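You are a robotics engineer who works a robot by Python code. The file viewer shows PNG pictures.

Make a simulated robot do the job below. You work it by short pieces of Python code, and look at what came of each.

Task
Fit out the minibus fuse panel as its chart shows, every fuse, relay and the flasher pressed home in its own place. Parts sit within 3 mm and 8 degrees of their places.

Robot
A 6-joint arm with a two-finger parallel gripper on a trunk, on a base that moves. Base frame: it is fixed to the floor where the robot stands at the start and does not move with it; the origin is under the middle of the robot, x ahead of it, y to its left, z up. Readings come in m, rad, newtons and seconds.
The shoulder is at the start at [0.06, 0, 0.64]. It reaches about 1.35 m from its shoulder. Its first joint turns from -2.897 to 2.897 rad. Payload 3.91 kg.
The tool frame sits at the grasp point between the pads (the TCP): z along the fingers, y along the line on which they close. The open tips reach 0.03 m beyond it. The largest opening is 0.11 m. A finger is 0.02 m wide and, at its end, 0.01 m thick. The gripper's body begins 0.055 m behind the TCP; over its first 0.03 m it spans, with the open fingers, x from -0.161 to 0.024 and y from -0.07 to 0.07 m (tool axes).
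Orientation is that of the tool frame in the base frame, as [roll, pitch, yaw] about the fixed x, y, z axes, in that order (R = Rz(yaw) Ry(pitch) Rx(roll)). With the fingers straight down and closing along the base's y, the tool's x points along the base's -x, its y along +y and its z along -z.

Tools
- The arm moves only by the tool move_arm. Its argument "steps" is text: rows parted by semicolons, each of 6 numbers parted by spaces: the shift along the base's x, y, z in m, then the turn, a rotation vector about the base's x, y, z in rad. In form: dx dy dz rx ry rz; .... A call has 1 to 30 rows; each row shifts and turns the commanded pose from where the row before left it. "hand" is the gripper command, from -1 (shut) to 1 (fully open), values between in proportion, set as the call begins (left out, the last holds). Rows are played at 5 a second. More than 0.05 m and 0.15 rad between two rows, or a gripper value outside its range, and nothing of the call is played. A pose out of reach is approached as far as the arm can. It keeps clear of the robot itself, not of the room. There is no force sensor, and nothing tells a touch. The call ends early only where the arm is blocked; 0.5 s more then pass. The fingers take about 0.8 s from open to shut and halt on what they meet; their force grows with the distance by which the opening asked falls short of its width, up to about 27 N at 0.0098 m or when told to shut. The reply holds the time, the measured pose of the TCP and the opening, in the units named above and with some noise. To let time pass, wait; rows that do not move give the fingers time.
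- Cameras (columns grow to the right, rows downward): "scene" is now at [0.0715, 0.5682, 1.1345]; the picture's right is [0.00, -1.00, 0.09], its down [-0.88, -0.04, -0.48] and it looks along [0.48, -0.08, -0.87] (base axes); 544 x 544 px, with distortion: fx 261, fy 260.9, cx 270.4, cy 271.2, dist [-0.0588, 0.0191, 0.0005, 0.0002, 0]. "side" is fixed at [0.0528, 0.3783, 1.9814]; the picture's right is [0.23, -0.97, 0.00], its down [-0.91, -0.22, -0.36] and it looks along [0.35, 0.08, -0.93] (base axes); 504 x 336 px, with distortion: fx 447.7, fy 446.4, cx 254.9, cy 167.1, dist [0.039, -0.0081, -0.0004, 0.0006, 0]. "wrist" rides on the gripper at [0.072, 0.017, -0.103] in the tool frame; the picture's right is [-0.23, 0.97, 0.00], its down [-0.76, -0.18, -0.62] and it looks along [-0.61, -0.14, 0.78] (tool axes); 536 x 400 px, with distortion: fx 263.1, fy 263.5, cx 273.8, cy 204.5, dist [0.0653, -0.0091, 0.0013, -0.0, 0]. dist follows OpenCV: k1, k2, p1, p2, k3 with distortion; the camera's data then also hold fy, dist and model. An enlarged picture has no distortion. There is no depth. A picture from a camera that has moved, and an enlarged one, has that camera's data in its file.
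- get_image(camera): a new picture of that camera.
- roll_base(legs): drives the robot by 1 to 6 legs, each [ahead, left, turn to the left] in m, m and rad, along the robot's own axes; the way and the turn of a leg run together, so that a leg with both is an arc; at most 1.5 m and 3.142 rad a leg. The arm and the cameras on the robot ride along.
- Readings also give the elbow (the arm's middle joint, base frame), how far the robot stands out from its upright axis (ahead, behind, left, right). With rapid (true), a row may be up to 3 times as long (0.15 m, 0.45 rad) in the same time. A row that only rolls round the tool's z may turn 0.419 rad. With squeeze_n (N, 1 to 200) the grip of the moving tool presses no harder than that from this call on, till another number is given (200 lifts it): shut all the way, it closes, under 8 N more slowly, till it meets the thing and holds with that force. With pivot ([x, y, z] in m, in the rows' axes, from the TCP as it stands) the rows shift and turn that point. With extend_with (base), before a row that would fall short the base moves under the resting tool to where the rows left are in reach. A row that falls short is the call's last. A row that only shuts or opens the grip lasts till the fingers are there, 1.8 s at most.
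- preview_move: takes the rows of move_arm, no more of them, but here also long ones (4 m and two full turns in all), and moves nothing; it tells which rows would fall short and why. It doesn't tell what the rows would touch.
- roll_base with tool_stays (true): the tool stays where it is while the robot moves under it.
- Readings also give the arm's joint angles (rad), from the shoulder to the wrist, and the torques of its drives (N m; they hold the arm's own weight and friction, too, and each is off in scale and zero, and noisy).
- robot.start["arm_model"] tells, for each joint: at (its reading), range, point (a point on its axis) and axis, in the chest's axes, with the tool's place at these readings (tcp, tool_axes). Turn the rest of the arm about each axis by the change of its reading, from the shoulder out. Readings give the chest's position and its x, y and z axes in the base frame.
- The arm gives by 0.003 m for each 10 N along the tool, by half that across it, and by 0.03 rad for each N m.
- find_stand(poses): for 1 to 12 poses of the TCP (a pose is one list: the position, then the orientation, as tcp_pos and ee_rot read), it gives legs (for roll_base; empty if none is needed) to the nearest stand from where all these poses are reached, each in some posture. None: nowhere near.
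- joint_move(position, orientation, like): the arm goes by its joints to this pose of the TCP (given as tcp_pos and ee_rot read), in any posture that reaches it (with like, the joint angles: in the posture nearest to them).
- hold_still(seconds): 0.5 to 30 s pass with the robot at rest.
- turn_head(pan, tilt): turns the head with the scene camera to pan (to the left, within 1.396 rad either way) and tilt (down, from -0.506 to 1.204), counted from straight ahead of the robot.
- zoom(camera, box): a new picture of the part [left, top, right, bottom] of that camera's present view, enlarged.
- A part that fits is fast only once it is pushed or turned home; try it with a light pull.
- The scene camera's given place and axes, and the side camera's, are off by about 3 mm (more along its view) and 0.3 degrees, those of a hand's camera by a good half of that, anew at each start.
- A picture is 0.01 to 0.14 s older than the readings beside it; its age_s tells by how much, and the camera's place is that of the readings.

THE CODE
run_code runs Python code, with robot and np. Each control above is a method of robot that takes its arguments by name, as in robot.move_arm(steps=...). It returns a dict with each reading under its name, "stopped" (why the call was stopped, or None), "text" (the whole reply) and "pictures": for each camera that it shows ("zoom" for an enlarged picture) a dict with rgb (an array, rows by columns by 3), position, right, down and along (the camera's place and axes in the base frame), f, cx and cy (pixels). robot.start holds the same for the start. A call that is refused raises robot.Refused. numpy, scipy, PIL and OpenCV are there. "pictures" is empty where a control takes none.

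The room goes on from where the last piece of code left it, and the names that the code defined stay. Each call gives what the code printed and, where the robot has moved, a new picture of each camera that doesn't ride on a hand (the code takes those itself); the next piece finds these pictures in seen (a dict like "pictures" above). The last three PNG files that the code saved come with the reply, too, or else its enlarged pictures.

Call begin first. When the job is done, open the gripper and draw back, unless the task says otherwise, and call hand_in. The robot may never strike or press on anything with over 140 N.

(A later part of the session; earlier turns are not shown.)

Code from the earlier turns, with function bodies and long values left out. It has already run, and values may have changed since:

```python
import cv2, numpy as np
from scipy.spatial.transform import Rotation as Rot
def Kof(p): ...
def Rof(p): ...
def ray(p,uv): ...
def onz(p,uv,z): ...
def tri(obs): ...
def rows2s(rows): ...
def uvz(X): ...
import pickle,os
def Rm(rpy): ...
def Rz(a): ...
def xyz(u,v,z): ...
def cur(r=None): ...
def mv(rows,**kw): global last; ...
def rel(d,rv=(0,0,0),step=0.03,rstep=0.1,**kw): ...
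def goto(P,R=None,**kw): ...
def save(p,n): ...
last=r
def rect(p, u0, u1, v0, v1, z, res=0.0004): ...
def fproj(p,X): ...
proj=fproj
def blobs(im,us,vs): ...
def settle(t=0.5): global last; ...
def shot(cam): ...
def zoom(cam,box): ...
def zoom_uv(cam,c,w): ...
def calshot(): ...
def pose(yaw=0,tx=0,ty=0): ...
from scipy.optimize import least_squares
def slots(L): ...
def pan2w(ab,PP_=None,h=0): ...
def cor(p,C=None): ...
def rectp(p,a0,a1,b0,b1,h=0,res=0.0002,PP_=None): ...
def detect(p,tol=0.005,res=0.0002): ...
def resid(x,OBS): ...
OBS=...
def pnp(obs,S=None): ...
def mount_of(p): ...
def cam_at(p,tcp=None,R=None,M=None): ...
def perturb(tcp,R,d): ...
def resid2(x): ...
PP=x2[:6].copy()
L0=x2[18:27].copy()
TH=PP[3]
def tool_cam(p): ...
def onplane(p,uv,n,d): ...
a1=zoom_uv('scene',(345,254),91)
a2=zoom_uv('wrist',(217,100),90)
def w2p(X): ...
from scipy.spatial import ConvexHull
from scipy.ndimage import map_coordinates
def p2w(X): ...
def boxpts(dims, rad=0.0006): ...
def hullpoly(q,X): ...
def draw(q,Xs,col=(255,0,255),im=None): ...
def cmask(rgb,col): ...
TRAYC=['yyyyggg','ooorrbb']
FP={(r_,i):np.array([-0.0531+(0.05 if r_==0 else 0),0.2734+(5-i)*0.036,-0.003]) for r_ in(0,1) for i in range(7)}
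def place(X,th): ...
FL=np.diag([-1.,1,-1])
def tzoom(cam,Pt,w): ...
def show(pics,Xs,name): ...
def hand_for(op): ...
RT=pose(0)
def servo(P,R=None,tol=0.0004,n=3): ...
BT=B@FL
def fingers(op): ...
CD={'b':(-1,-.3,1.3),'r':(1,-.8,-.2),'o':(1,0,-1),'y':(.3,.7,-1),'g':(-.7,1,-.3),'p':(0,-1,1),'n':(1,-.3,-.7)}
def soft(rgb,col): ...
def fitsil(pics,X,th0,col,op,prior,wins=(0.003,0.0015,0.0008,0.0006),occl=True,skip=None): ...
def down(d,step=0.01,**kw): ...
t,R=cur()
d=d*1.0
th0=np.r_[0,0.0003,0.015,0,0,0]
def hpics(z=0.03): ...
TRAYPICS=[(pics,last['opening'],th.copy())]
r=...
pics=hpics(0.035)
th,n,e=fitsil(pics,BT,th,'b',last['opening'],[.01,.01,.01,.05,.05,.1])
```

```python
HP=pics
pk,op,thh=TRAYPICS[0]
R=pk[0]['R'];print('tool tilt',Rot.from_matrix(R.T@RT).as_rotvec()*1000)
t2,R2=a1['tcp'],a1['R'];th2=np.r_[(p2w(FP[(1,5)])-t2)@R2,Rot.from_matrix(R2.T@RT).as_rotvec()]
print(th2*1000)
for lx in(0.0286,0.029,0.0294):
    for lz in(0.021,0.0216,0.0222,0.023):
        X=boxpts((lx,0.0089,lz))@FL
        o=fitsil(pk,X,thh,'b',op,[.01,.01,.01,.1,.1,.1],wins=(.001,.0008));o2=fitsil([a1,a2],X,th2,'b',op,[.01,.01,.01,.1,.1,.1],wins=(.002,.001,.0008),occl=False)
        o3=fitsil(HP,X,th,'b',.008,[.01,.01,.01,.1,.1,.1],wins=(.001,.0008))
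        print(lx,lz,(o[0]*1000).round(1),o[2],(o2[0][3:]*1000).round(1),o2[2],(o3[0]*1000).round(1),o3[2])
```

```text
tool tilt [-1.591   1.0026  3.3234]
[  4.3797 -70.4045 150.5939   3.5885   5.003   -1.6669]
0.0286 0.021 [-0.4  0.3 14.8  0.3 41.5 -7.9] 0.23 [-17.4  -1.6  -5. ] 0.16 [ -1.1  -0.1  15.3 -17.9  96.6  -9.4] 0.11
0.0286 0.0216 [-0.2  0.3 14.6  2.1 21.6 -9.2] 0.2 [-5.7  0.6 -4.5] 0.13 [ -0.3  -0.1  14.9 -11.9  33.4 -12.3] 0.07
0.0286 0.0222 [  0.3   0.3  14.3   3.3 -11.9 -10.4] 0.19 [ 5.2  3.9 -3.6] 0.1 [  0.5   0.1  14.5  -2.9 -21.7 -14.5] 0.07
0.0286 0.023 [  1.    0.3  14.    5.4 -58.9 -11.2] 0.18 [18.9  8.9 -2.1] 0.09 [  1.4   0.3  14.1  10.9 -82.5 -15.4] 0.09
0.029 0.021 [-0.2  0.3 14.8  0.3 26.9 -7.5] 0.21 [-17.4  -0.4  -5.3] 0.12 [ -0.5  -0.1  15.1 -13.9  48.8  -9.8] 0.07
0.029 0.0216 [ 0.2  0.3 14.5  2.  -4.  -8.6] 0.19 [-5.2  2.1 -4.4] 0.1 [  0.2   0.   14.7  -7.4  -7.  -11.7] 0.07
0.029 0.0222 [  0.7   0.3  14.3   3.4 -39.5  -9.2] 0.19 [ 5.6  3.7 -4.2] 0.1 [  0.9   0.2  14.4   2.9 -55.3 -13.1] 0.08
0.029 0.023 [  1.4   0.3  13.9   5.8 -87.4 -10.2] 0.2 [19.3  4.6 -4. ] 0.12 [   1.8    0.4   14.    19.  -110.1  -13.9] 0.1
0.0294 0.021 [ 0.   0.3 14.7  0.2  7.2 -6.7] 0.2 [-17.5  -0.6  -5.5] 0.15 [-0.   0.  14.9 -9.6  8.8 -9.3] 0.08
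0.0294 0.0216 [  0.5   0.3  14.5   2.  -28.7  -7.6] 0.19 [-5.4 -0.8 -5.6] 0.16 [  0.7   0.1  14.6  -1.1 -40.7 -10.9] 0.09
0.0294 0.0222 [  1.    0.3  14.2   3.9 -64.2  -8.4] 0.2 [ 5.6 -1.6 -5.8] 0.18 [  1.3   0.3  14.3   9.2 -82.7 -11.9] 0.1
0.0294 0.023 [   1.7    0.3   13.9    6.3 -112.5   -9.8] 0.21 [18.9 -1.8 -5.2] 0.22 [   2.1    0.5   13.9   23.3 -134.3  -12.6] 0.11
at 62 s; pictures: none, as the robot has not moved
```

```python
FD=(0.0288,0.0089,0.0218);B=boxpts(FD);BT=B@FL
RES=0.0002;EXT=(-0.085,0.09,-0.14,0.14)
def norm(im):
    g=cv2.cvtColor(im,cv2.COLOR_RGB2GRAY);bg=cv2.medianBlur(g,61).astype(np.float32);return g.astype(np.float32)/np.maximum(bg,20)
stack=[]
for k,p,j,uv in OBS:
    if p['cam']!='scene' or len(j)<6: continue
    C,e=pnp([(pp,jj,uu) for kk,pp,jj,uu in OBS if kk==k and pp['cam']=='scene'])
    im,TU,TV,ok=rectp(cor(p,C),*EXT,res=RES);g=norm(im);g[~ok]=np.nan;stack.append(g.astype(np.float32))
TEX=np.nanmedian(np.array(stack),0);TEX[np.isnan(TEX)]=1;del stack
save((np.clip(TEX,0,1.2)*210).astype(np.uint8),'a.png')
m=(TEX<0.72).astype(np.uint8);n,l,st,ce=cv2.connectedComponentsWithStats(m)
FEAT=[]
for i in range(1,n):
    x_,y_,w_,h_,A=st[i]
    if A>150 and w_<110 and h_<80 and y_>25 and x_>25 and y_+h_<TEX.shape[0]-25 and x_+w_<TEX.shape[1]-25: FEAT.append((x_-6,y_-6,w_+12,h_+12))
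print(len(FEAT))
def match(p,tcp,R,win=0.003,thr=0.88):
    q=cam_at(p,tcp,R);im,_,_,ok=rectp(q,*EXT,res=RES);g=cv2.cvtColor(im,cv2.COLOR_RGB2GRAY).astype(np.float32);k=int(win/RES);out=[]
    for x_,y_,w_,h_ in FEAT:
        if not ok[y_:y_+h_,x_:x_+w_].all(): continue
        c=cv2.matchTemplate(g[y_-k:y_+h_+k,x_-k:x_+w_+k],TEX[y_:y_+h_,x_:x_+w_],cv2.TM_CCOEFF_NORMED)
        i,j=np.unravel_index(c.argmax(),c.shape)
        if c[i,j]<thr or i in(0,2*k) or j in(0,2*k): continue
        di=i-k+0.5*(c[i-1,j]-c[i+1,j])/(c[i-1,j]-2*c[i,j]+c[i+1,j]);dj=j-k+0.5*(c[i,j-1]-c[i,j+1])/(c[i,j-1]-2*c[i,j]+c[i,j+1])
        ab=np.array([TU[0]-(y_+h_/2)*RES,TV[0]-(x_+w_/2)*RES])
        out.append((pan2w(ab)[0],proj(q,pan2w(ab-np.array([di,dj])*RES))[0]))
    return out
def locate(pics,verbose=True):
    t0,R0_=pics[0]['tcp'],pics[0]['R'];d=np.zeros(6)
    for win in(0.003,0.001):
        t,R=perturb(t0,R0_,d);M=[(p,match(p,t,R,win)) for p in pics];M=[(p,np.array([a for a,b in m]),np.array([b for a,b in m])) for p,m in M if m]
        def f(d):
            t,R=perturb(t0,R0_,d);o=[]
            for p,X,uv in M:
                q=cam_at(p,t,R);dep=(X-q['position'])@q['along'];o.append(((proj(q,X)-uv)*dep[:,None]/q['f']/0.00015).ravel())
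            return np.concatenate(o+[d/np.array([.0015]*3+[.003]*3)])
        r=least_squares(f,d,loss='soft_l1',x_scale=0.001);d=r.x
    if verbose: print('  locate',(d*1000).round(2),[(p['cam'][0],len(X)) for p,X,uv in M],'rms',round(np.sqrt(np.mean(r.fun[:-6]**2))*.15,2))
    return perturb(t0,R0_,d)
def FS(n): return np.array([-0.054*((n-1)//7),(3-(n-1)%7)*0.03598,0.])
def RS(n): return np.array([L0[4],(3.5-n)*L0[3],0.])
th,n,e=fitsil(HP,BT,th,'b',.008,[.01,.01,.01,.05,.05,.1],wins=(.001,.0008));print(th*1000)
```

```text
76
[  0.2511   0.0067  14.6461  -7.0386  -6.4412 -12.6603]
at 62 s; pictures: a.png
```

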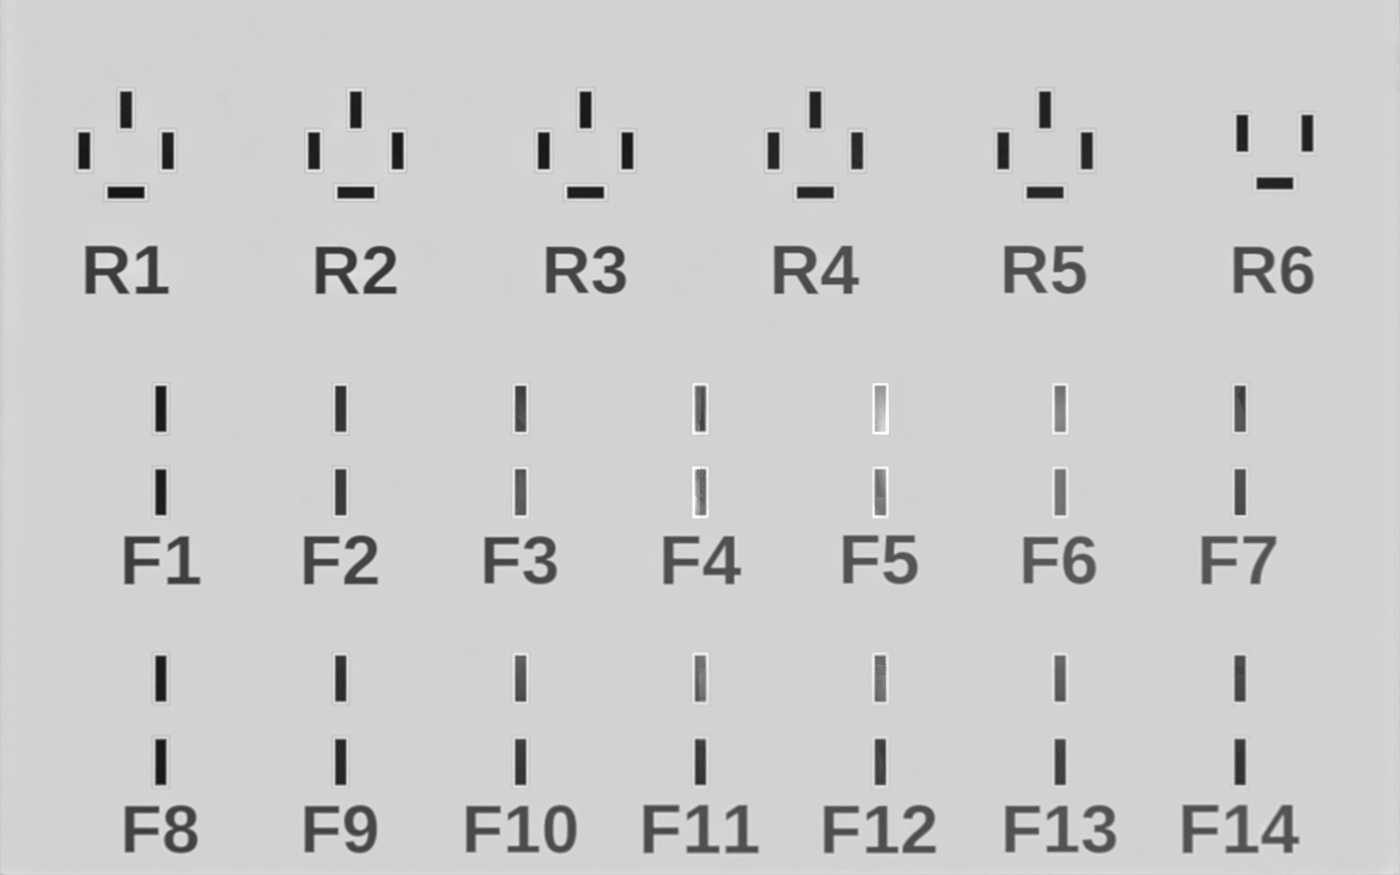

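```python
rel([0,0,0.025])
goto(p2w(FS(6)+[0,0,0.085]),RT);goto(p2w(FS(6)+[0,0,0.056]),RT,step=0.015);settle()
def lpics(): return [zoom('scene',[90,60,460,430]),zoom('wrist',[150,20,400,207])]
lp=lpics();t,R=locate(lp)
pics=hpics(0.04)
th,n,e=fitsil(pics,BT,th,'b',last['opening'],[.01,.01,.01,.05,.05,.1]);print(th*1000,n,e)
def partpose(t,R,th,depth):
    Rp=Rot.from_rotvec(th[3:]).as_matrix()
    return w2p(t+R@(th[:3]+Rp@[0,0,depth])),Rot.from_matrix(RT.T@R@Rp).as_rotvec()
print(partpose(t,R,th,0.0218),partpose(t,R,th,0.034),FS(6))
show(pics,[place(BT,th)],'a.png');show(lp,[place(BT,th)],'b.png')
```

```text
locate [ 0.59  0.52 -0.03 -2.95  0.6   0.07] [('s', 32), ('w', 19)] rms 0.18
[  0.166    0.2059  14.6219   4.1614  -2.6134 -16.0455] [42, 29] 0.08
(array([-0.0008, -0.0711,  0.0209]), array([ 0.0125,  0.0017, -0.0165])) (array([-0.0008, -0.0713,  0.0087]), array([ 0.0125,  0.0017, -0.0165])) [-0.    -0.072  0.   ]
at 67 s; pictures: scene, side, a.png, b.png
```

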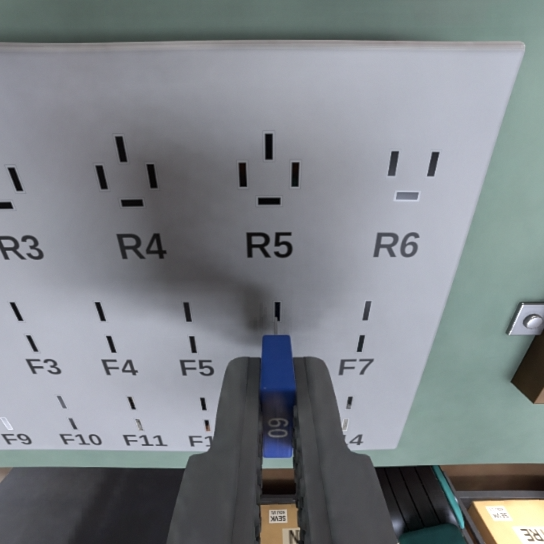

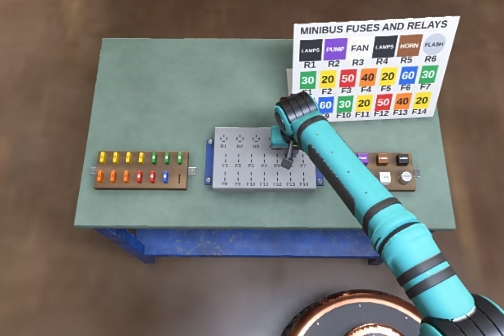

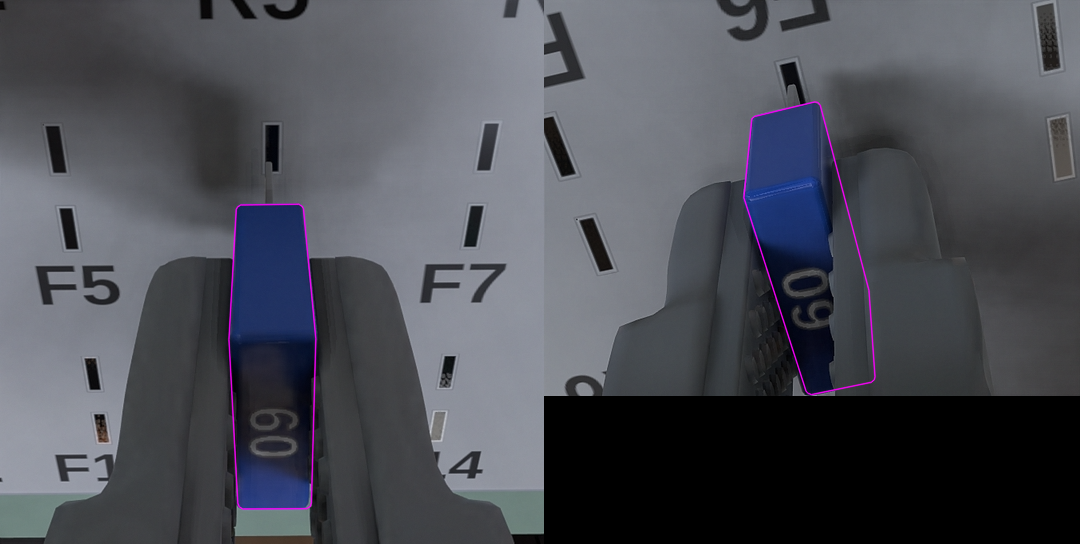

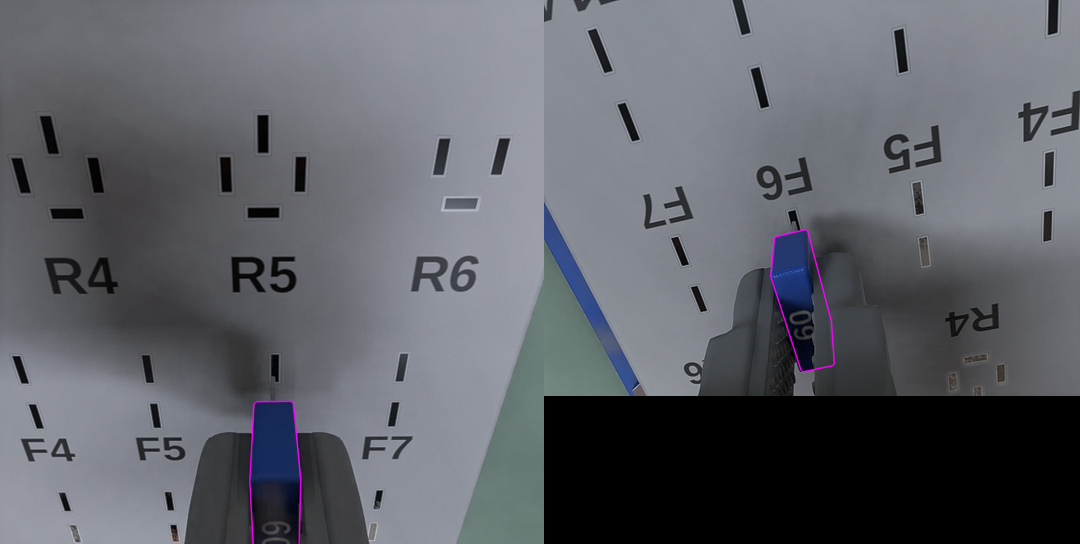

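```python
print('blade tip',onplane(tool_cam(pics[0]),(268,162),[1,0,0],-0.0124+th[0])*1000, onplane(tool_cam(pics[1]),(791-544,85),[1,0,0],0.0124+th[0])*1000)
BL=0.0345
def align(slot,th,depth,h,rot=True):
    lp=lpics();t,R=locate(lp)
    P,rv=partpose(t,R,th,depth);e=slot+[0,0,h]-P
    rvt=Rot.from_matrix(RT@R.T).as_rotvec()
    print('  tip err mm',((P-slot)*1000).round(2),'part rot',(rv*1000).round(0),'tool rot',(rvt*1000).round(1))
    return e,rvt,t,R
e,rvt,t,R=align(FS(6),th,BL,0.002)
tipoff=R@(th[:3]+[0,0,BL])
rel(Rz(TH)@e-np.cross(rvt,tipoff),rvt,step=0.004);settle()
e,rvt,t,R=align(FS(6),th,BL,0.002)
pics=[tzoom('scene',[-0.005,0,0.045],100),tzoom('wrist',[0.005,0,0.045],90)]
show(pics,[],'a.png')
```

```text
blade tip [-12.234    0.3189  48.686 ] [12.566   0.0727 48.0468]
  locate [ 0.59  0.51 -0.02 -2.88  0.55  0.04] [('s', 32), ('w', 19)] rms 0.18
  tip err mm [-0.83  0.68  8.22] part rot [ 12.   2. -16.] tool rot [ 9.  -2.2 -0.4]
  locate [-0.18  0.22 -0.01 -1.91  0.51  1.09] [('s', 28), ('w', 19)] rms 0.17
  tip err mm [-0.17  0.08  1.93] part rot [  2.  -6. -16.] tool rot [-2.5  2.6 -0.4]
at 68 s; pictures: scene, side, a.png
```

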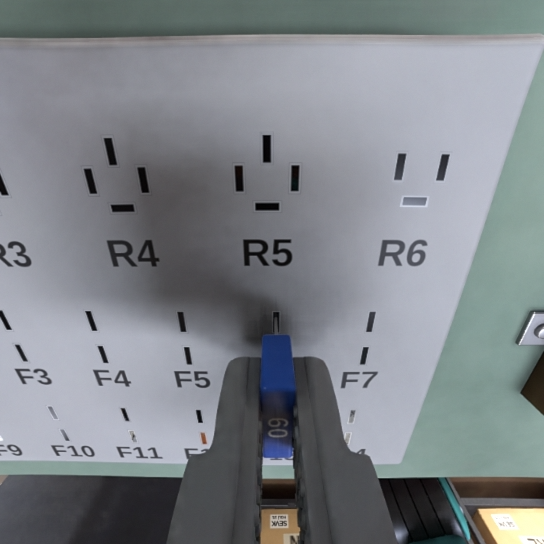

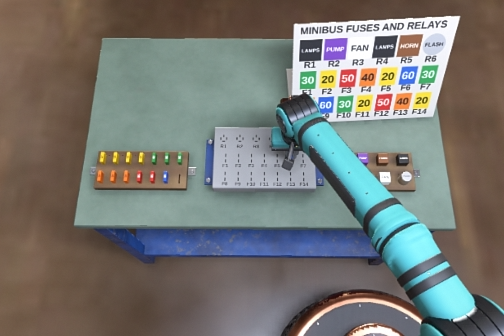

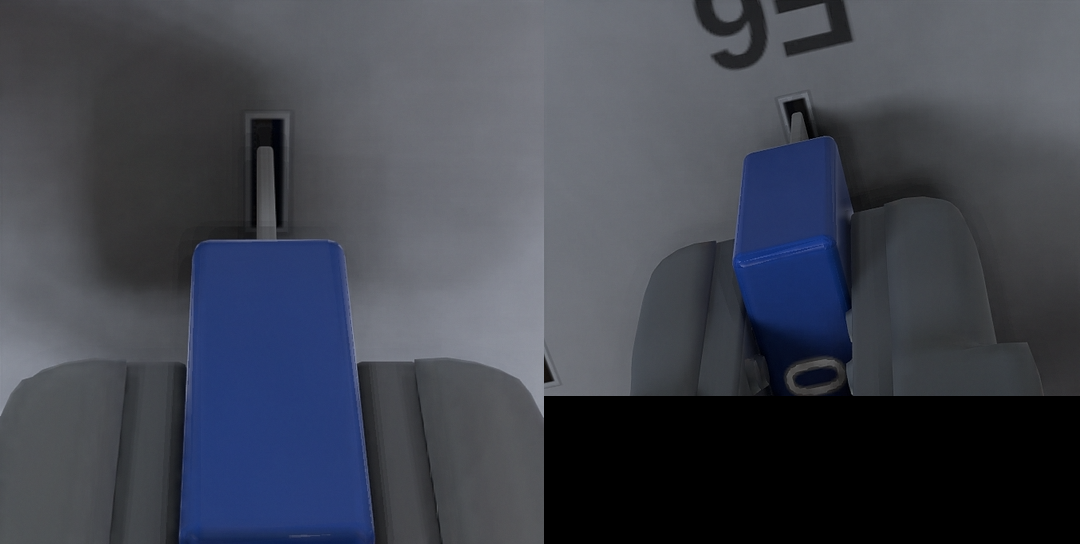

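```python
BL=0.0338
z0=w2p(t)[2];cmd=0
def status(col,th,X=None,H=0.0218):
    X=BT if X is None else X
    t,R=locate(lpics(),False);pics=hpics(0.03)
    th2,n,e=fitsil(pics,X,th,col,last['opening'],[.01,.01,.01,.05,.05,.1])
    P,rv=partpose(t,R,th2,H)
    return t,R,th2,P,rv,pics
for dz in(0.005,0.003,0.003,0.003):
    down(dz,step=0.002);settle();cmd+=dz
    t,R,th2,P,rv,pics=status('b',th)
    print('cmd',cmd,'lag mm',round((w2p(t)[2]-(z0-cmd))*1000,2),'inhand',(th2*1000).round(1),'base',((P-FS(6))*1000).round(2),last['joint torques'])
    if w2p(t)[2]-(z0-cmd)>0.004: break
show(pics,[place(BT,th2)],'a.png')
```

```text
cmd 0.005 lag mm 0.39 inhand [  0.2   0.1  14.7  -3.2  -2.1 -14.6] base [-0.2  -0.01  9.95] [-1.16, -29.56, -3.31, -23.47, 0.11, 0.15, -0.3]
cmd 0.008 lag mm 1.71 inhand [  0.2   0.1  14.7  -7.   -1.5 -13.8] base [-0.14  0.01  8.27] [-1.9, -28.07, -3.92, -21.55, -0.03, 0.21, -0.29]
cmd 0.011 lag mm 2.24 inhand [  0.2   0.1  14.7  -5.2  -0.4 -14.9] base [-0.06  0.03  5.81] [-1.7, -27.21, -3.43, -21.54, 0.0, 0.08, -0.22]
cmd 0.013999999999999999 lag mm 3.59 inhand [  0.1   0.1  14.7  -6.3   4.5 -13.8] base [-0.05  0.03  4.13] [-1.95, -23.73, -3.79, -18.13, -0.02, 0.06, -0.27]
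at 73 s; pictures: scene, side, a.png
```

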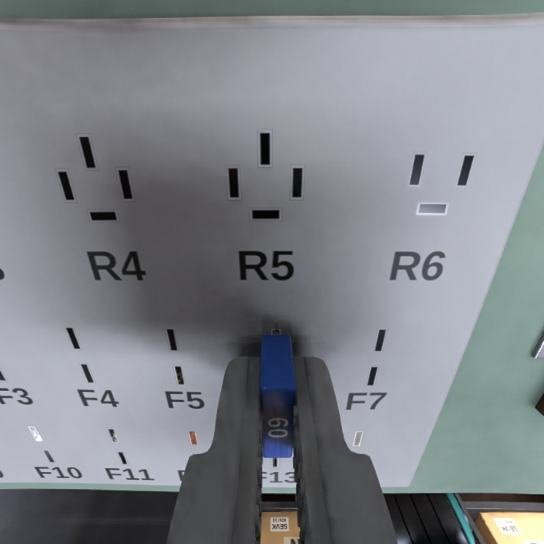

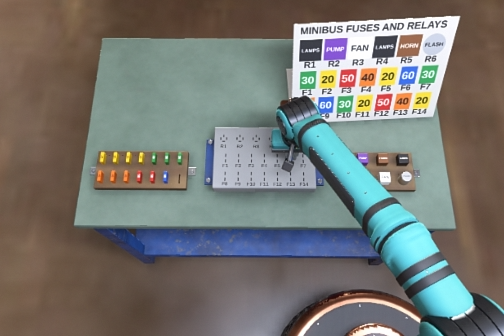

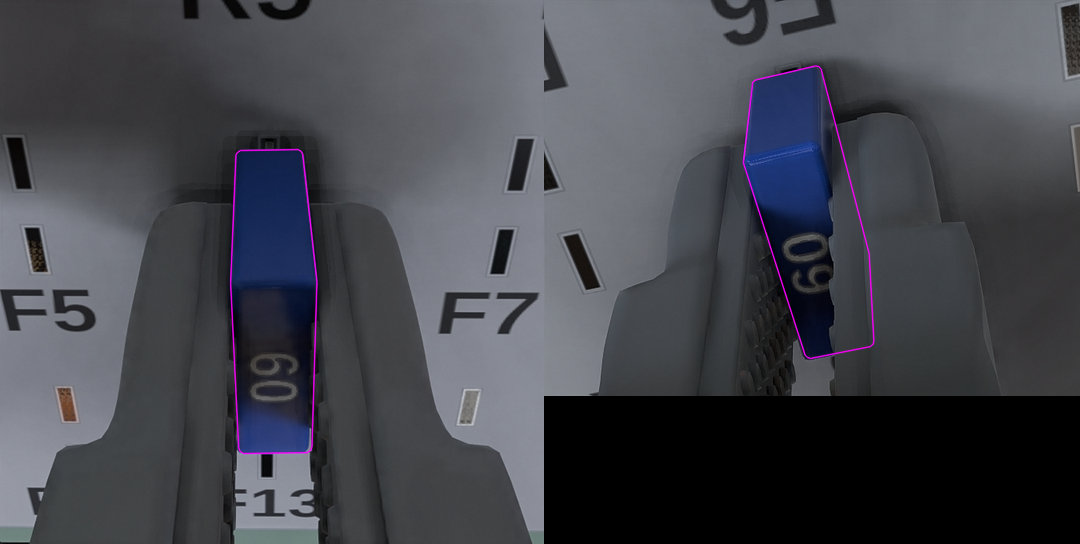

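```python
for dz in(0.002,)*6:
    down(dz,step=0.002);settle();cmd+=dz
    t,R,th2,P,rv,pics=status('b',th)
    lag=w2p(t)[2]-(z0-cmd)
    print('cmd',round(cmd,4),'lag mm',round(lag*1000,2),'inhand',(th2*1000).round(1),'base',((P-FS(6))*1000).round(2),last['joint torques'])
    if lag>0.011 or abs(th2[2]-th[2])>0.002: break
show(pics,[place(BT,th2)],'a.png')
```

```text
cmd 0.016 lag mm 3.77 inhand [  0.1   0.2  14.7  -2.1   3.2 -14.4] base [0.08 0.02 2.3 ] [-2.33, -25.93, -3.94, -19.2, 0.05, -0.06, -0.21]
cmd 0.018 lag mm 4.07 inhand [  0.1   0.2  14.7  -0.5   2.1 -14.3] base [0.11 0.03 0.63] [-1.85, -25.86, -3.86, -19.07, 0.01, 0.05, -0.28]
cmd 0.02 lag mm 5.14 inhand [  0.1   0.2  14.7  -1.    1.6 -14.1] base [ 0.1   0.03 -0.3 ] [-1.73, -22.96, -3.46, -16.96, -0.04, 0.1, -0.21]
cmd 0.022 lag mm 7.12 inhand [  0.1   0.2  14.7  -0.4   1.  -14. ] base [ 0.11  0.06 -0.32] [-3.12, -19.62, -3.17, -15.27, 0.44, -0.38, -0.2]
cmd 0.024 lag mm 9.08 inhand [  0.1   0.2  14.7   0.2   1.6 -13.8] base [ 0.11  0.03 -0.35] [-1.84, -17.58, -3.45, -12.29, 0.17, -0.12, -0.21]
cmd 0.026 lag mm 11.04 inhand [  0.1   0.2  14.7   1.4   2.4 -14.1] base [ 0.11  0.06 -0.38] [-2.59, -13.71, -3.79, -10.33, 0.37, -0.26, -0.26]
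at 79 s; pictures: scene, side, a.png
```

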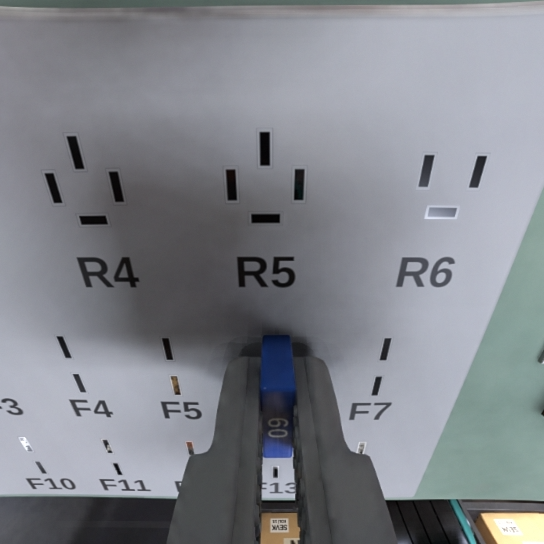

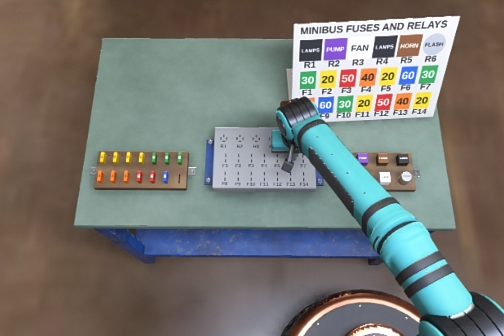

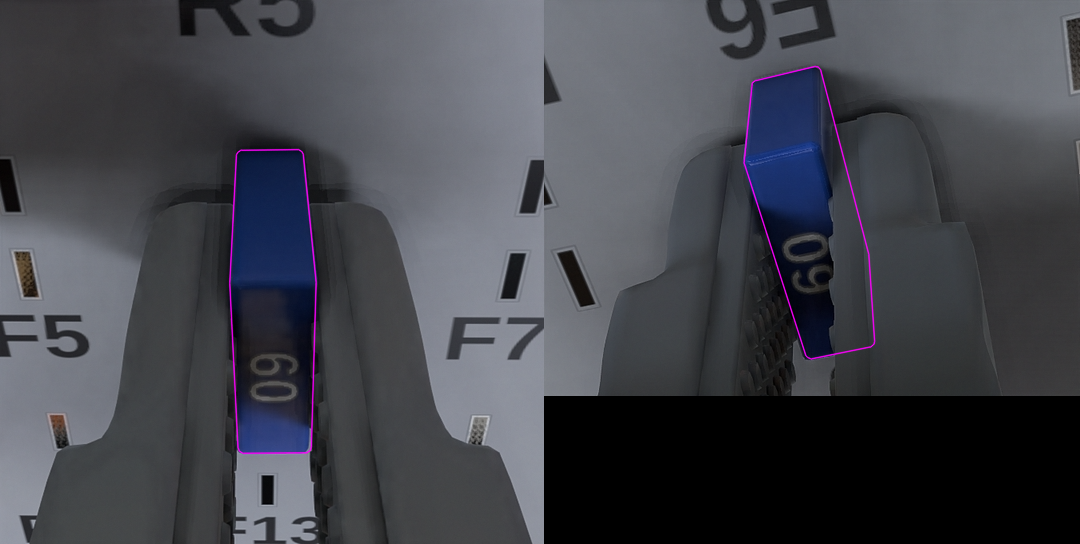

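```python
rel([0,0,0.011+0.0015],step=0.004);settle();cmd-=0.0125
t,R,th2,P,rv,pics=status('b',th);print('pull: lag',round((w2p(t)[2]-(z0-cmd))*1000,2),'base',((P-FS(6))*1000).round(2),last['joint torques'])
down(0.008,step=0.004);rel([0,0,0.006],step=0.004)
mv([[0]*6]*3,hand=hand_for(0.022));print(last['opening'])
rel([0,0,0.026],step=0.013);settle()
t,R=locate(lpics());pics=[tzoom('scene',[0,0,.05],200),tzoom('wrist',[0,0,.05],110)]
th0=np.r_[(p2w(FS(6)+[0,0,.0215])-t)@R,0,0,0]
th2,n,e=fitsil(pics,BT,th0,'b',last['opening'],[.01,.01,.01,.05,.05,.1]);P,rv=partpose(t,R,th2,.0218);print((P-FS(6))*1000,rv*1000,n,e)
show(pics,[],'a.png')
```

```text
pull: lag -1.38 base [ 0.13  0.09 -0.31] [-3.57, -32.13, -3.69, -25.42, 0.48, -0.41, -0.27]
0.0219
  locate [-0.48  0.01  1.14 -1.8  -0.86 -0.39] [('s', 30), ('w', 20)] rms 0.18
[ 0.1471 -0.1263 -0.3934] [ 3.082  -5.321  -7.7602] [114, 124] 0.15
at 84 s; pictures: scene, side, a.png
```

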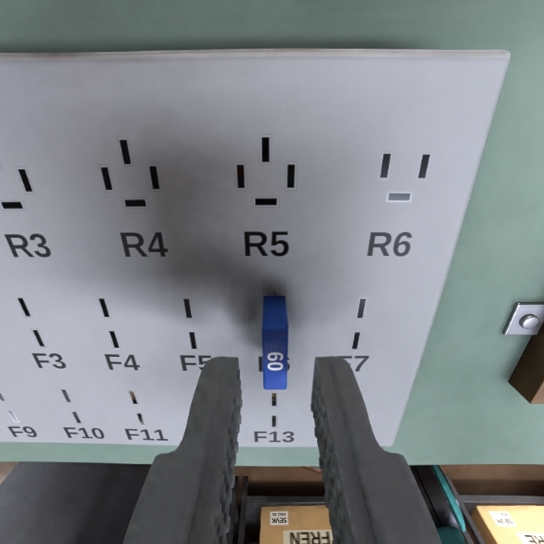

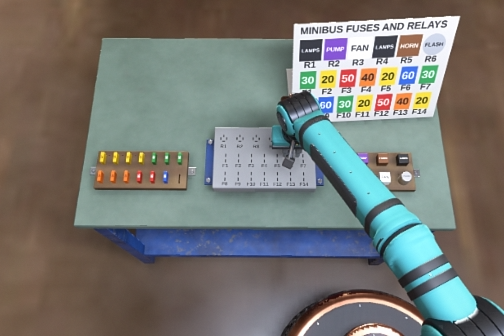

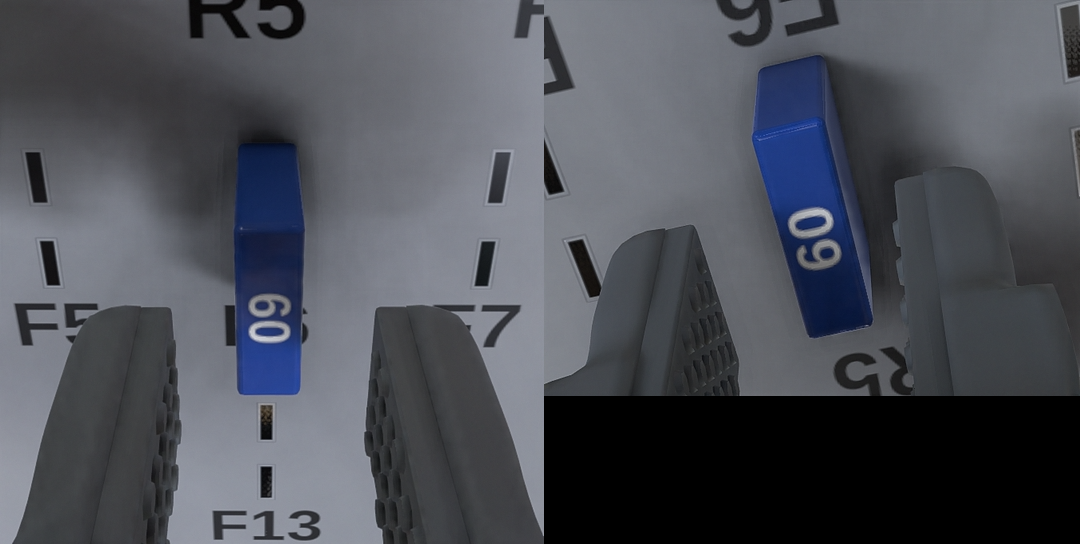

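```python
CH={1:'g',2:'y',3:'r',4:'o',5:'y',6:'b',7:'g',8:'o',9:'b',10:'g',11:'y',12:'r',13:'o',14:'y'}
USED={(1,6)};DONE={'F6'}
PR=[.01,.01,.01,.03,.03,.1]
def pick(key):
    global TH_IN,PK
    col=TRAYC[key[0]][key[1]];Ptop=p2w(FP[key])
    z=w2p(cur()[0])[2]
    if z<0.075: rel([0,0,0.08-z])
    goto(np.r_[Ptop[:2],PP[2]+0.08],RT,hand=hand_for(0.024),step=0.04);goto(Ptop+[0,0,0.038],RT,step=0.02);settle()
    t,R=cur();th0=np.r_[(Ptop-t)@R,0,0,0]
    PK=[tzoom('scene',th0[:3]+[0,0,.01],200),tzoom('wrist',th0[:3]+[0,0,.01],110)]
    th,n,e=fitsil(PK,BT,th0,col,last['opening'],PR);print(' hover',((th-th0)*1000).round(1),n,e)
    show(PK,[place(BT,th)],'a.png')
    assert len(n)==2 and min(n)>40 and e<0.4 and np.abs(th-th0)[:3].max()<0.003 and np.abs(th[3:]).max()<0.06
    d=R@(th[:3]+0.5*np.cross(th[3:],[0,0,.022])-[0.0002,0.0002,0.0148])
    rel([d[0],d[1],0]);rel([0,0,d[2]],step=0.01)
    r=mv([[0]*6]*3,hand=-1);assert 0.006<r['opening']<0.0095,r['opening']
    rel([0,0,0.016],step=0.005);rel([0,0,0.082-w2p(cur()[0])[2]],step=0.02);USED.add(key)
    TH_IN=np.r_[0.0002,0.0002,0.0148,0,0,0]
def insert(n):
    global TH_IN,PK,ST
    col=CH[n];S=FS(n)
    goto(p2w(S+[0,0,0.083]),RT,step=0.04);goto(p2w(S+[0,0,0.058]),RT,step=0.015);settle()
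    PK=hpics(0.035);th,k,e=fitsil(PK,BT,TH_IN,col,last['opening'],PR);print(' in hand',(th*1000).round(1),k,e,last['opening'])
    show(PK,[place(BT,th)],'a.png')
    assert len(k)==2 and min(k)>15 and e<0.3 and np.abs(th-TH_IN)[:3].max()<0.002 and np.abs(th[3:]).max()<0.05
    TH_IN=th
    for it in range(5):
        t,R=locate(lpics(),it==0);P,rv=partpose(t,R,th,BL);er=S+[0,0,0.0022]-P;rvt=Rot.from_matrix(RT@R.T).as_rotvec()
        if it and abs(er[0])<0.0003 and abs(er[1])<0.00025: break
        if it or np.linalg.norm(rvt)<0.004: rvt=np.zeros(3)
        rel(Rz(TH)@er-np.cross(rvt,R@(th[:3]+[0,0,BL])),rvt,step=0.004);settle()
    print(' tip',it,((P-S)*1000).round(2));assert np.abs(er[:2]).max()<0.0005
    z0=w2p(t)[2];h0=P[2]+0.012;cmd=P[2]+0.006
    down(cmd,step=0.002);settle()
    t,R,th2,P,rv,PK=status(col,th);lag=w2p(t)[2]-(z0-cmd);print(' entered: base',((P-S)*1000).round(2),'lag',round(lag*1000,1))
    show(PK,[place(BT,th2)],'a.png');ST=(z0,cmd)
    assert P[2]<0.0098 and abs(th2[2]-th[2])<0.001
    d=h0+0.0003+0.009-cmd;down(d,step=0.003);cmd+=d;settle()
    for it in range(3):
        t,R,th2,P,rv,PK=status(col,th);lag=w2p(t)[2]-(z0-cmd);print(' pressed: base',((P-S)*1000).round(2),'lag',round(lag*1000,1),'slip',round((th2[2]-th[2])*1000,1))
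        ST=(z0,cmd)
        if P[2]<0: break
        down(0.002);cmd+=0.002;settle()
    assert P[2]<0.0
    rel([0,0,lag+0.0014],step=0.004);cmd-=lag+0.0014;settle()
    t,R,th2,P2,rv,PK=status(col,th);print(' pull: base',((P2-S)*1000).round(2),'lag',round((w2p(t)[2]-(z0-cmd))*1000,1))
    assert P2[2]-P[2]<0.0004
    down(0.008,step=0.004);rel([0,0,0.006],step=0.004)
    mv([[0]*6]*3,hand=hand_for(0.022));assert last['opening']>0.018
    rel([0,0,0.026],step=0.013);settle()
    t,R=locate(lpics(),False);PK=[tzoom('scene',[0,0,.05],200),tzoom('wrist',[0,0,.05],110)]
    th2,k,e=fitsil(PK,BT,np.r_[(p2w(S+[0,0,.0215])-t)@R,0,0,0],col,last['opening'],PR);P,rv=partpose(t,R,th2,.0218)
    print(' F%d final'%n,((P-S)*1000).round(2),(rv*1000).round(0),k,e);show(PK,[],'F%d.png'%n);DONE.add('F%d'%n)
def fuse(n):
    key=[k for k in sorted(FP,key=lambda k:-k[1]) if k not in USED and TRAYC[k[0]][k[1]]==CH[n]][0]
    print('F',n,CH[n],key);pick(key);insert(n)
fuse(7)
```

```text
F 7 g (0, 6)
 hover [ 0.3  0.5 -0.6 -3.7 -8.9 -6.7] [116, 127] 0.14
 in hand [  0.1   0.3  14.5   7.   -9.  -15.2] [43, 30] 0.1 0.0081
  locate [-0.38  0.07  1.96 -0.9  -1.38  1.23] [('s', 19), ('w', 11)] rms 0.18
 tip 4 [0.44 0.37 2.15]
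 entered: base [-0.02  0.07  7.37] lag 1.4
 pressed: base [ 0.07  0.06 -0.11] lag 9.2 slip 0.0
 pull: base [ 0.07  0.09 -0.02] lag -1.3
 F7 final [ 0.13 -0.47 -0.4 ] [15.  1. -7.] [83, 115] 0.2
at 111 s; pictures: scene, side, a.png, F7.png
```

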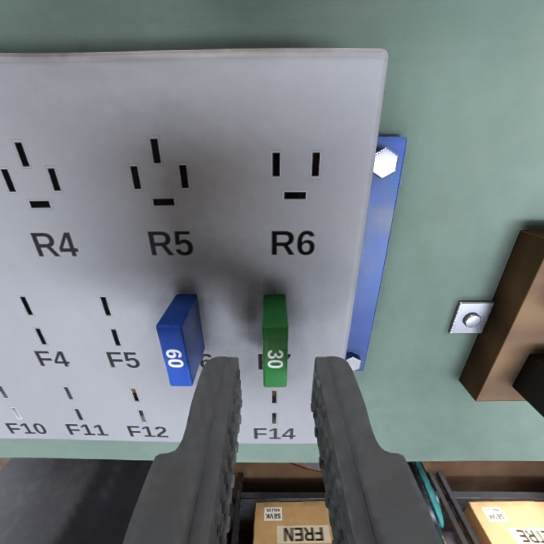

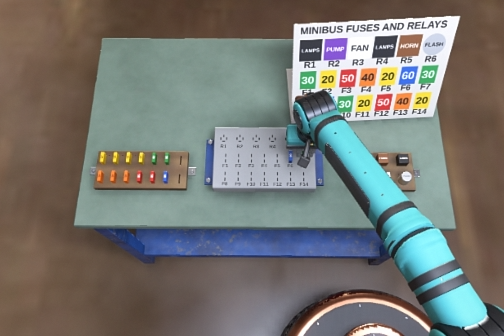

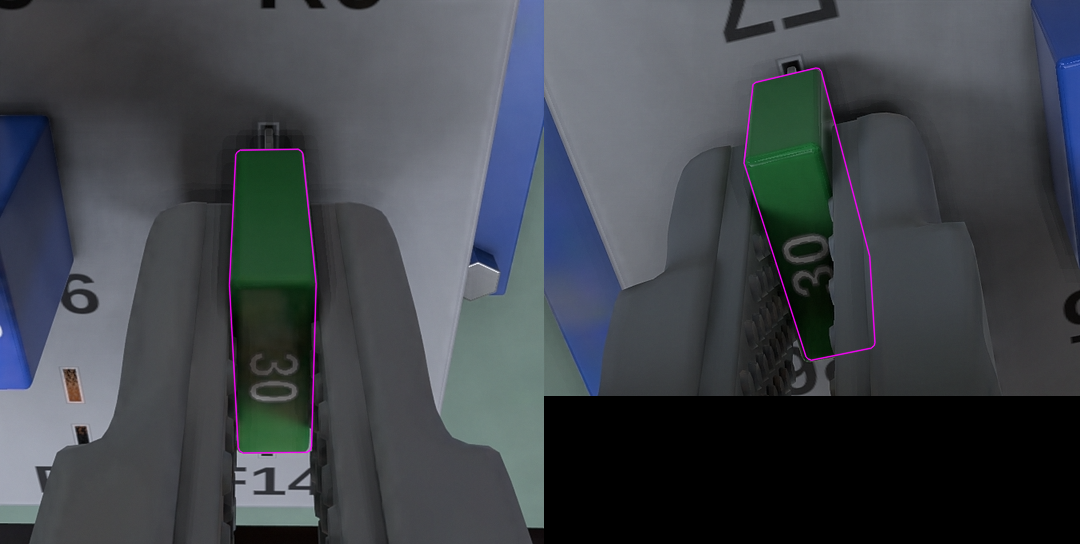

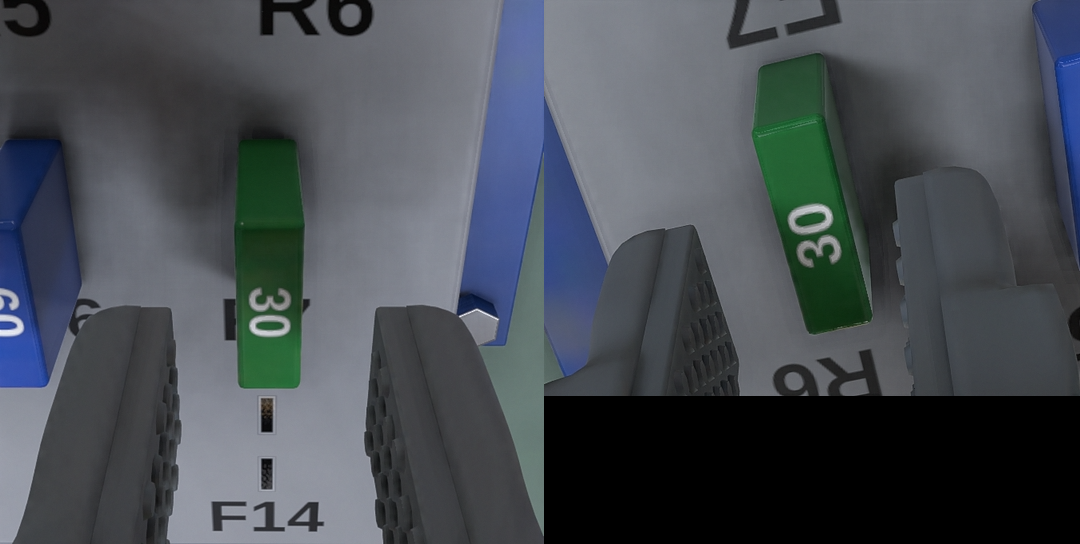

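```python
def fine(S,th,depth,h=0.0022,Rg=None,tol=(0.00035,0.0003)):
    Rg=RT if Rg is None else Rg;log=[]
    for it in range(9):
        t,R=locate(lpics(),it==0);P,rv=partpose(t,R,th,depth);er=S+[0,0,h]-P;rvt=Rot.from_matrix(Rg@R.T).as_rotvec();log.append(((P-S)*1000).round(2).tolist())
        if it and abs(er[0])<tol[0] and abs(er[1])<tol[1]: break
        if it==8: break
        if it or np.linalg.norm(rvt)<0.004: rvt=np.zeros(3)
        rel((1 if it==0 else 0.65)*(Rz(TH)@er)-np.cross(rvt,R@(th[:3]+[0,0,depth])),rvt,step=0.004);settle()
    print(' tip',log);assert np.abs(er[:2]).max()<0.0005
    return t,R,P
def insert(n):
    global TH_IN,PK,ST
    col=CH[n];S=FS(n)
    goto(p2w(S+[0,0,0.083]),RT,step=0.04);goto(p2w(S+[0,0,0.058]),RT,step=0.015);settle()
    PK=hpics(0.035);th,k,e=fitsil(PK,BT,TH_IN,col,last['opening'],PR);print(' in hand',(th*1000).round(1),k,e,last['opening'])
    show(PK,[place(BT,th)],'a.png')
    assert len(k)==2 and min(k)>15 and e<0.3 and np.abs(th-TH_IN)[:3].max()<0.002 and np.abs(th[3:]).max()<0.05
    TH_IN=th
    t,R,P=fine(S,th,BL)
    z0=w2p(t)[2];h0=P[2]+0.012;cmd=P[2]+0.006
    down(cmd,step=0.002);settle()
    t,R,th2,P,rv,PK=status(col,th);lag=w2p(t)[2]-(z0-cmd);print(' entered: base',((P-S)*1000).round(2),'lag',round(lag*1000,1))
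    show(PK,[place(BT,th2)],'a.png');ST=(z0,cmd)
    assert P[2]<0.0098 and abs(th2[2]-th[2])<0.001
    d=h0+0.0003+0.009-cmd;down(d,step=0.003);cmd+=d;settle()
    for it in range(3):
        t,R,th2,P,rv,PK=status(col,th);lag=w2p(t)[2]-(z0-cmd);print(' pressed: base',((P-S)*1000).round(2),'lag',round(lag*1000,1),'slip',round((th2[2]-th[2])*1000,1))
        ST=(z0,cmd)
        if P[2]<0.0001 or it==2: break
        down(0.002);cmd+=0.002;settle()
    assert P[2]<0.0002
    rel([0,0,lag+0.0014],step=0.004);cmd-=lag+0.0014;settle()
    t,R,th2,P2,rv,PK=status(col,th);print(' pull: base',((P2-S)*1000).round(2),'lag',round((w2p(t)[2]-(z0-cmd))*1000,1))
    assert P2[2]-P[2]<0.0004
    down(0.008,step=0.004);rel([0,0,0.006],step=0.004)
    mv([[0]*6]*3,hand=hand_for(0.022));assert last['opening']>0.018
    rel([0,0,0.026],step=0.013);settle()
    t,R=locate(lpics(),False);PK=[tzoom('scene',[0,0,.05],200),tzoom('wrist',[0,0,.05],110)]
    th2,k,e=fitsil(PK,BT,np.r_[(p2w(S+[0,0,.0215])-t)@R,0,0,0],col,last['opening'],PR);P,rv=partpose(t,R,th2,.0218)
    print(' F%d final'%n,((P-S)*1000).round(2),(rv*1000).round(0),k,e);show(PK,[],'F%d.png'%n);DONE.add('F%d'%n)
fuse(5);fuse(4)
```

```text
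F 5 y (0, 3)
 hover [  0.6  -1.2   1.   -1.7   5.8 -10.7] [118, 127] 0.21
 in hand [ -1.    0.1  15.4  -1.7   3.5 -15. ] [47, 27] 0.06 0.0078
  locate [-0.43  0.11 -0.07 -3.1   0.1   0.46] [('s', 28), ('w', 18)] rms 0.17
 tip [[1.01, 0.47, 8.6], [0.44, 0.99, 2.19], [-0.36, 0.21, 2.23], [-0.37, 0.23, 2.2], [0.68, -0.15, 1.71], [-0.3, -0.56, 2.2], [-0.22, 0.08, 2.7]]
 entered: base [-0.24  0.18  6.55] lag 0.7
 pressed: base [ 0.01  0.07 -0.35] lag 9.0 slip 0.1
 pull: base [-0.01  0.04 -0.32] lag -1.3
 F5 final [ 0.15 -0.13 -0.38] [ 5. -7. -8.] [114, 124] 0.14
F 4 o (1, 2)
 hover [  1.   -0.2  -0.8   0.1   1.1 -11.1] [114, 124] 0.18
 in hand [ -0.3   0.2  14.4   1.8  -1.6 -14.9] [43, 30] 0.05 0.0079
  locate [ 0.05 -0.69  0.77 -0.66 -0.5   1.45] [('s', 26), ('w', 24)] rms 0.17
 tip [[1.41, -0.09, 11.24], [0.02, 0.03, 2.21]]
 entered: base [-0.05  0.24  7.15] lag 1.3
 pressed: base [-0.25  0.1  -0.29] lag 9.1 slip 0.1
 pull: base [-0.24  0.11 -0.23] lag -1.3
 F4 final [-0.16 -0.09 -0.37] [ 8.  5. -9.] [114, 124] 0.14
at 164 s; pictures: scene, side, F5.png, a.png, F4.png
```

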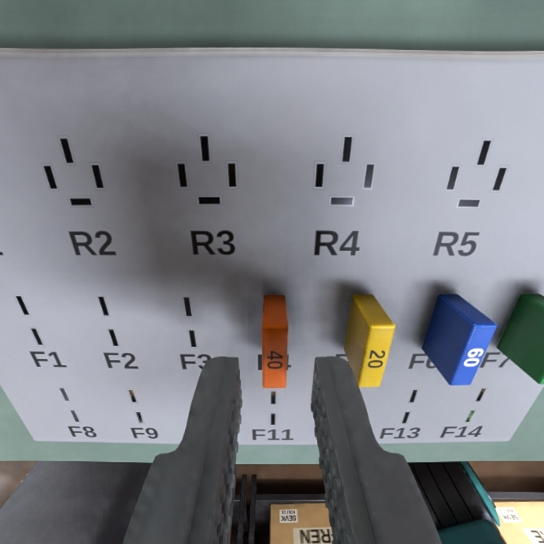

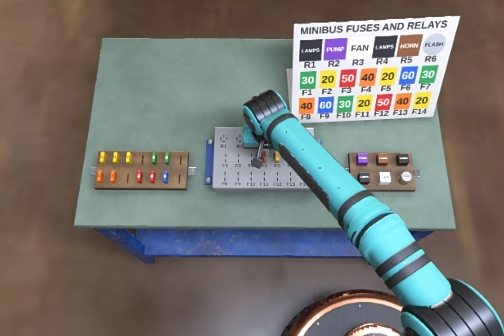

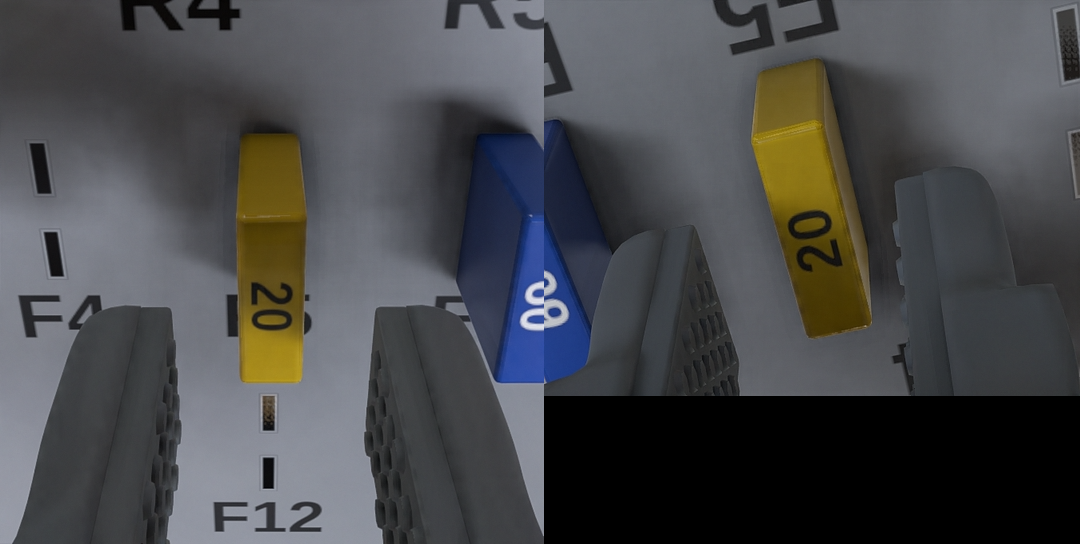

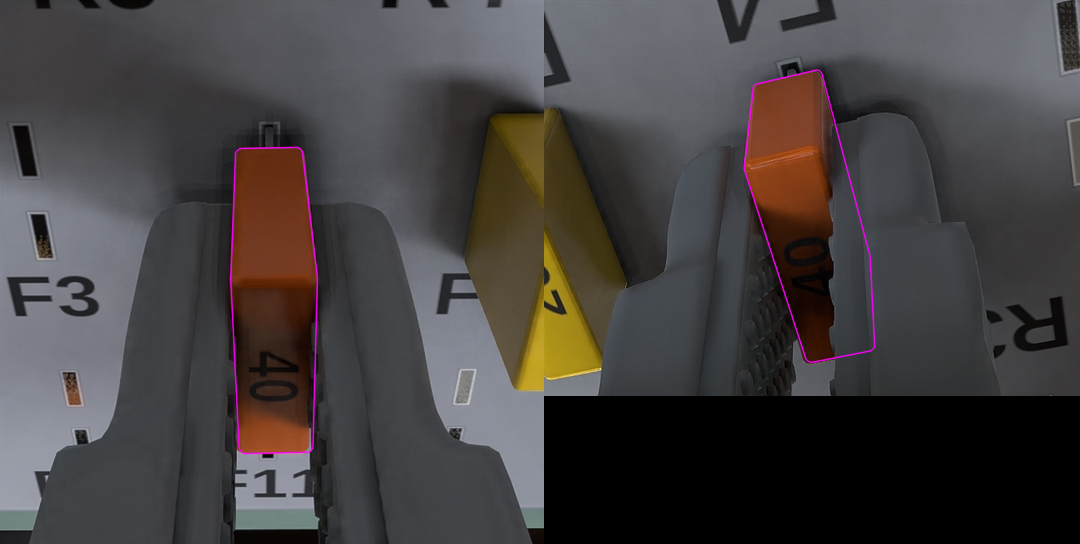

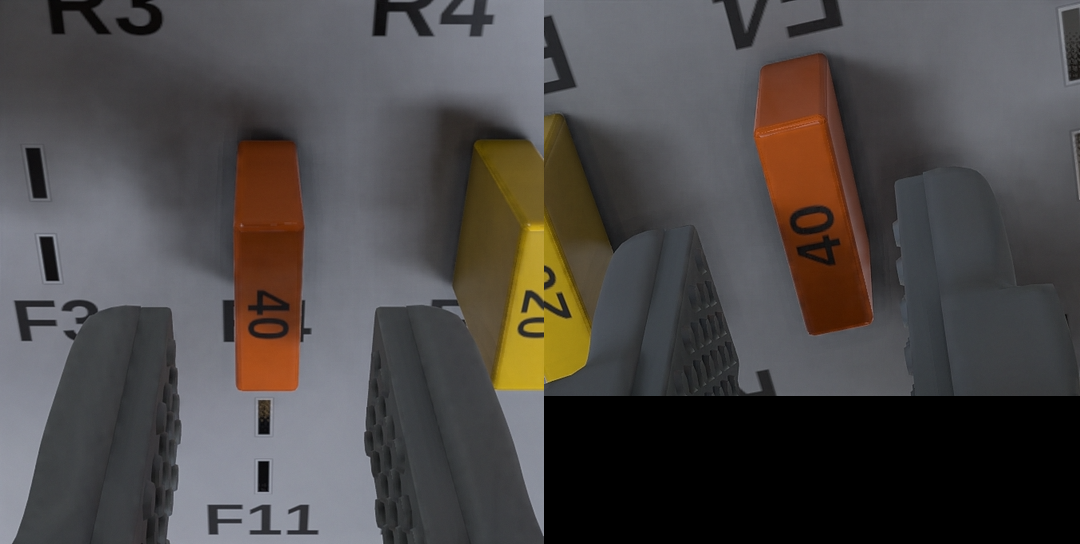

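```python
for n_ in(3,2,1): fuse(n_)
os.remove('a.png')
```

```text
F 3 r (1, 4)
 hover [  0.9  -0.1  -0.5   4.6   3.2 -13.8] [119, 127] 0.17
 in hand [  1.9   0.2  14.4   4.   -6.9 -14.4] [39, 36] 0.09 0.0079
  locate [-0.67  1.1  -0.06  1.33 -0.57 -0.46] [('s', 30), ('w', 21)] rms 0.17
 tip [[-2.49, -0.01, 10.91], [-0.1, 0.2, 2.24]]
 entered: base [0.02 0.03 8.24] lag 2.3
 pressed: base [ 0.07 -0.02 -0.22] lag 9.1 slip 0.1
 pull: base [ 0.07 -0.02 -0.23] lag -1.4
 F3 final [ 0.1  -0.19 -0.36] [ 3.  0. -7.] [113, 125] 0.15
F 2 y (0, 2)
 hover [-0.4 -0.2  0.2  0.5 17.4 -4.8] [119, 124] 0.19
 in hand [  0.3   0.2  14.7   3.3   1.4 -16.6] [42, 32] 0.05 0.008
  locate [ 0.35 -0.53  0.87 -1.89 -0.    1.72] [('s', 26), ('w', 15)] rms 0.17
 tip [[0.26, -0.45, 9.7], [0.33, 0.13, 2.24]]
 entered: base [-0.03 -0.01  7.32] lag 1.4
 pressed: base [ 0.03 -0.07 -0.24] lag 9.1 slip 0.0
 pull: base [ 0.03 -0.08 -0.21] lag -1.4
 F2 final [ 0.09 -0.13 -0.29] [-1.  4. -8.] [113, 124] 0.14
F 1 g (0, 5)
 hover [ 0.  -0.5 -0.3 -0.2  2.2 -7. ] [116, 125] 0.14
 in hand [  0.3   0.3  14.1   8.4  -4.8 -15.4] [42, 31] 0.13 0.0078
  locate [-0.12 -0.63  1.54  0.54 -1.32 -1.98] [('s', 16), ('w', 8)] rms 0.15
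 tip [[-1.69, -1.01, 11.56], [-0.34, 0.94, 2.49], [-0.26, 0.24, 2.28]]
 entered: base [-0.17  0.1   8.36] lag 2.4
 pressed: base [ 0.02  0.11 -0.12] lag 9.2 slip 0.0
 pull: base [ 0.04  0.09 -0.09] lag -1.4
 F1 final [ 0.02 -0.1  -0.3 ] [ 7. -8. -5.] [116, 124] 0.16
at 233 s; pictures: scene, side, F3.png, F2.png, F1.png
```

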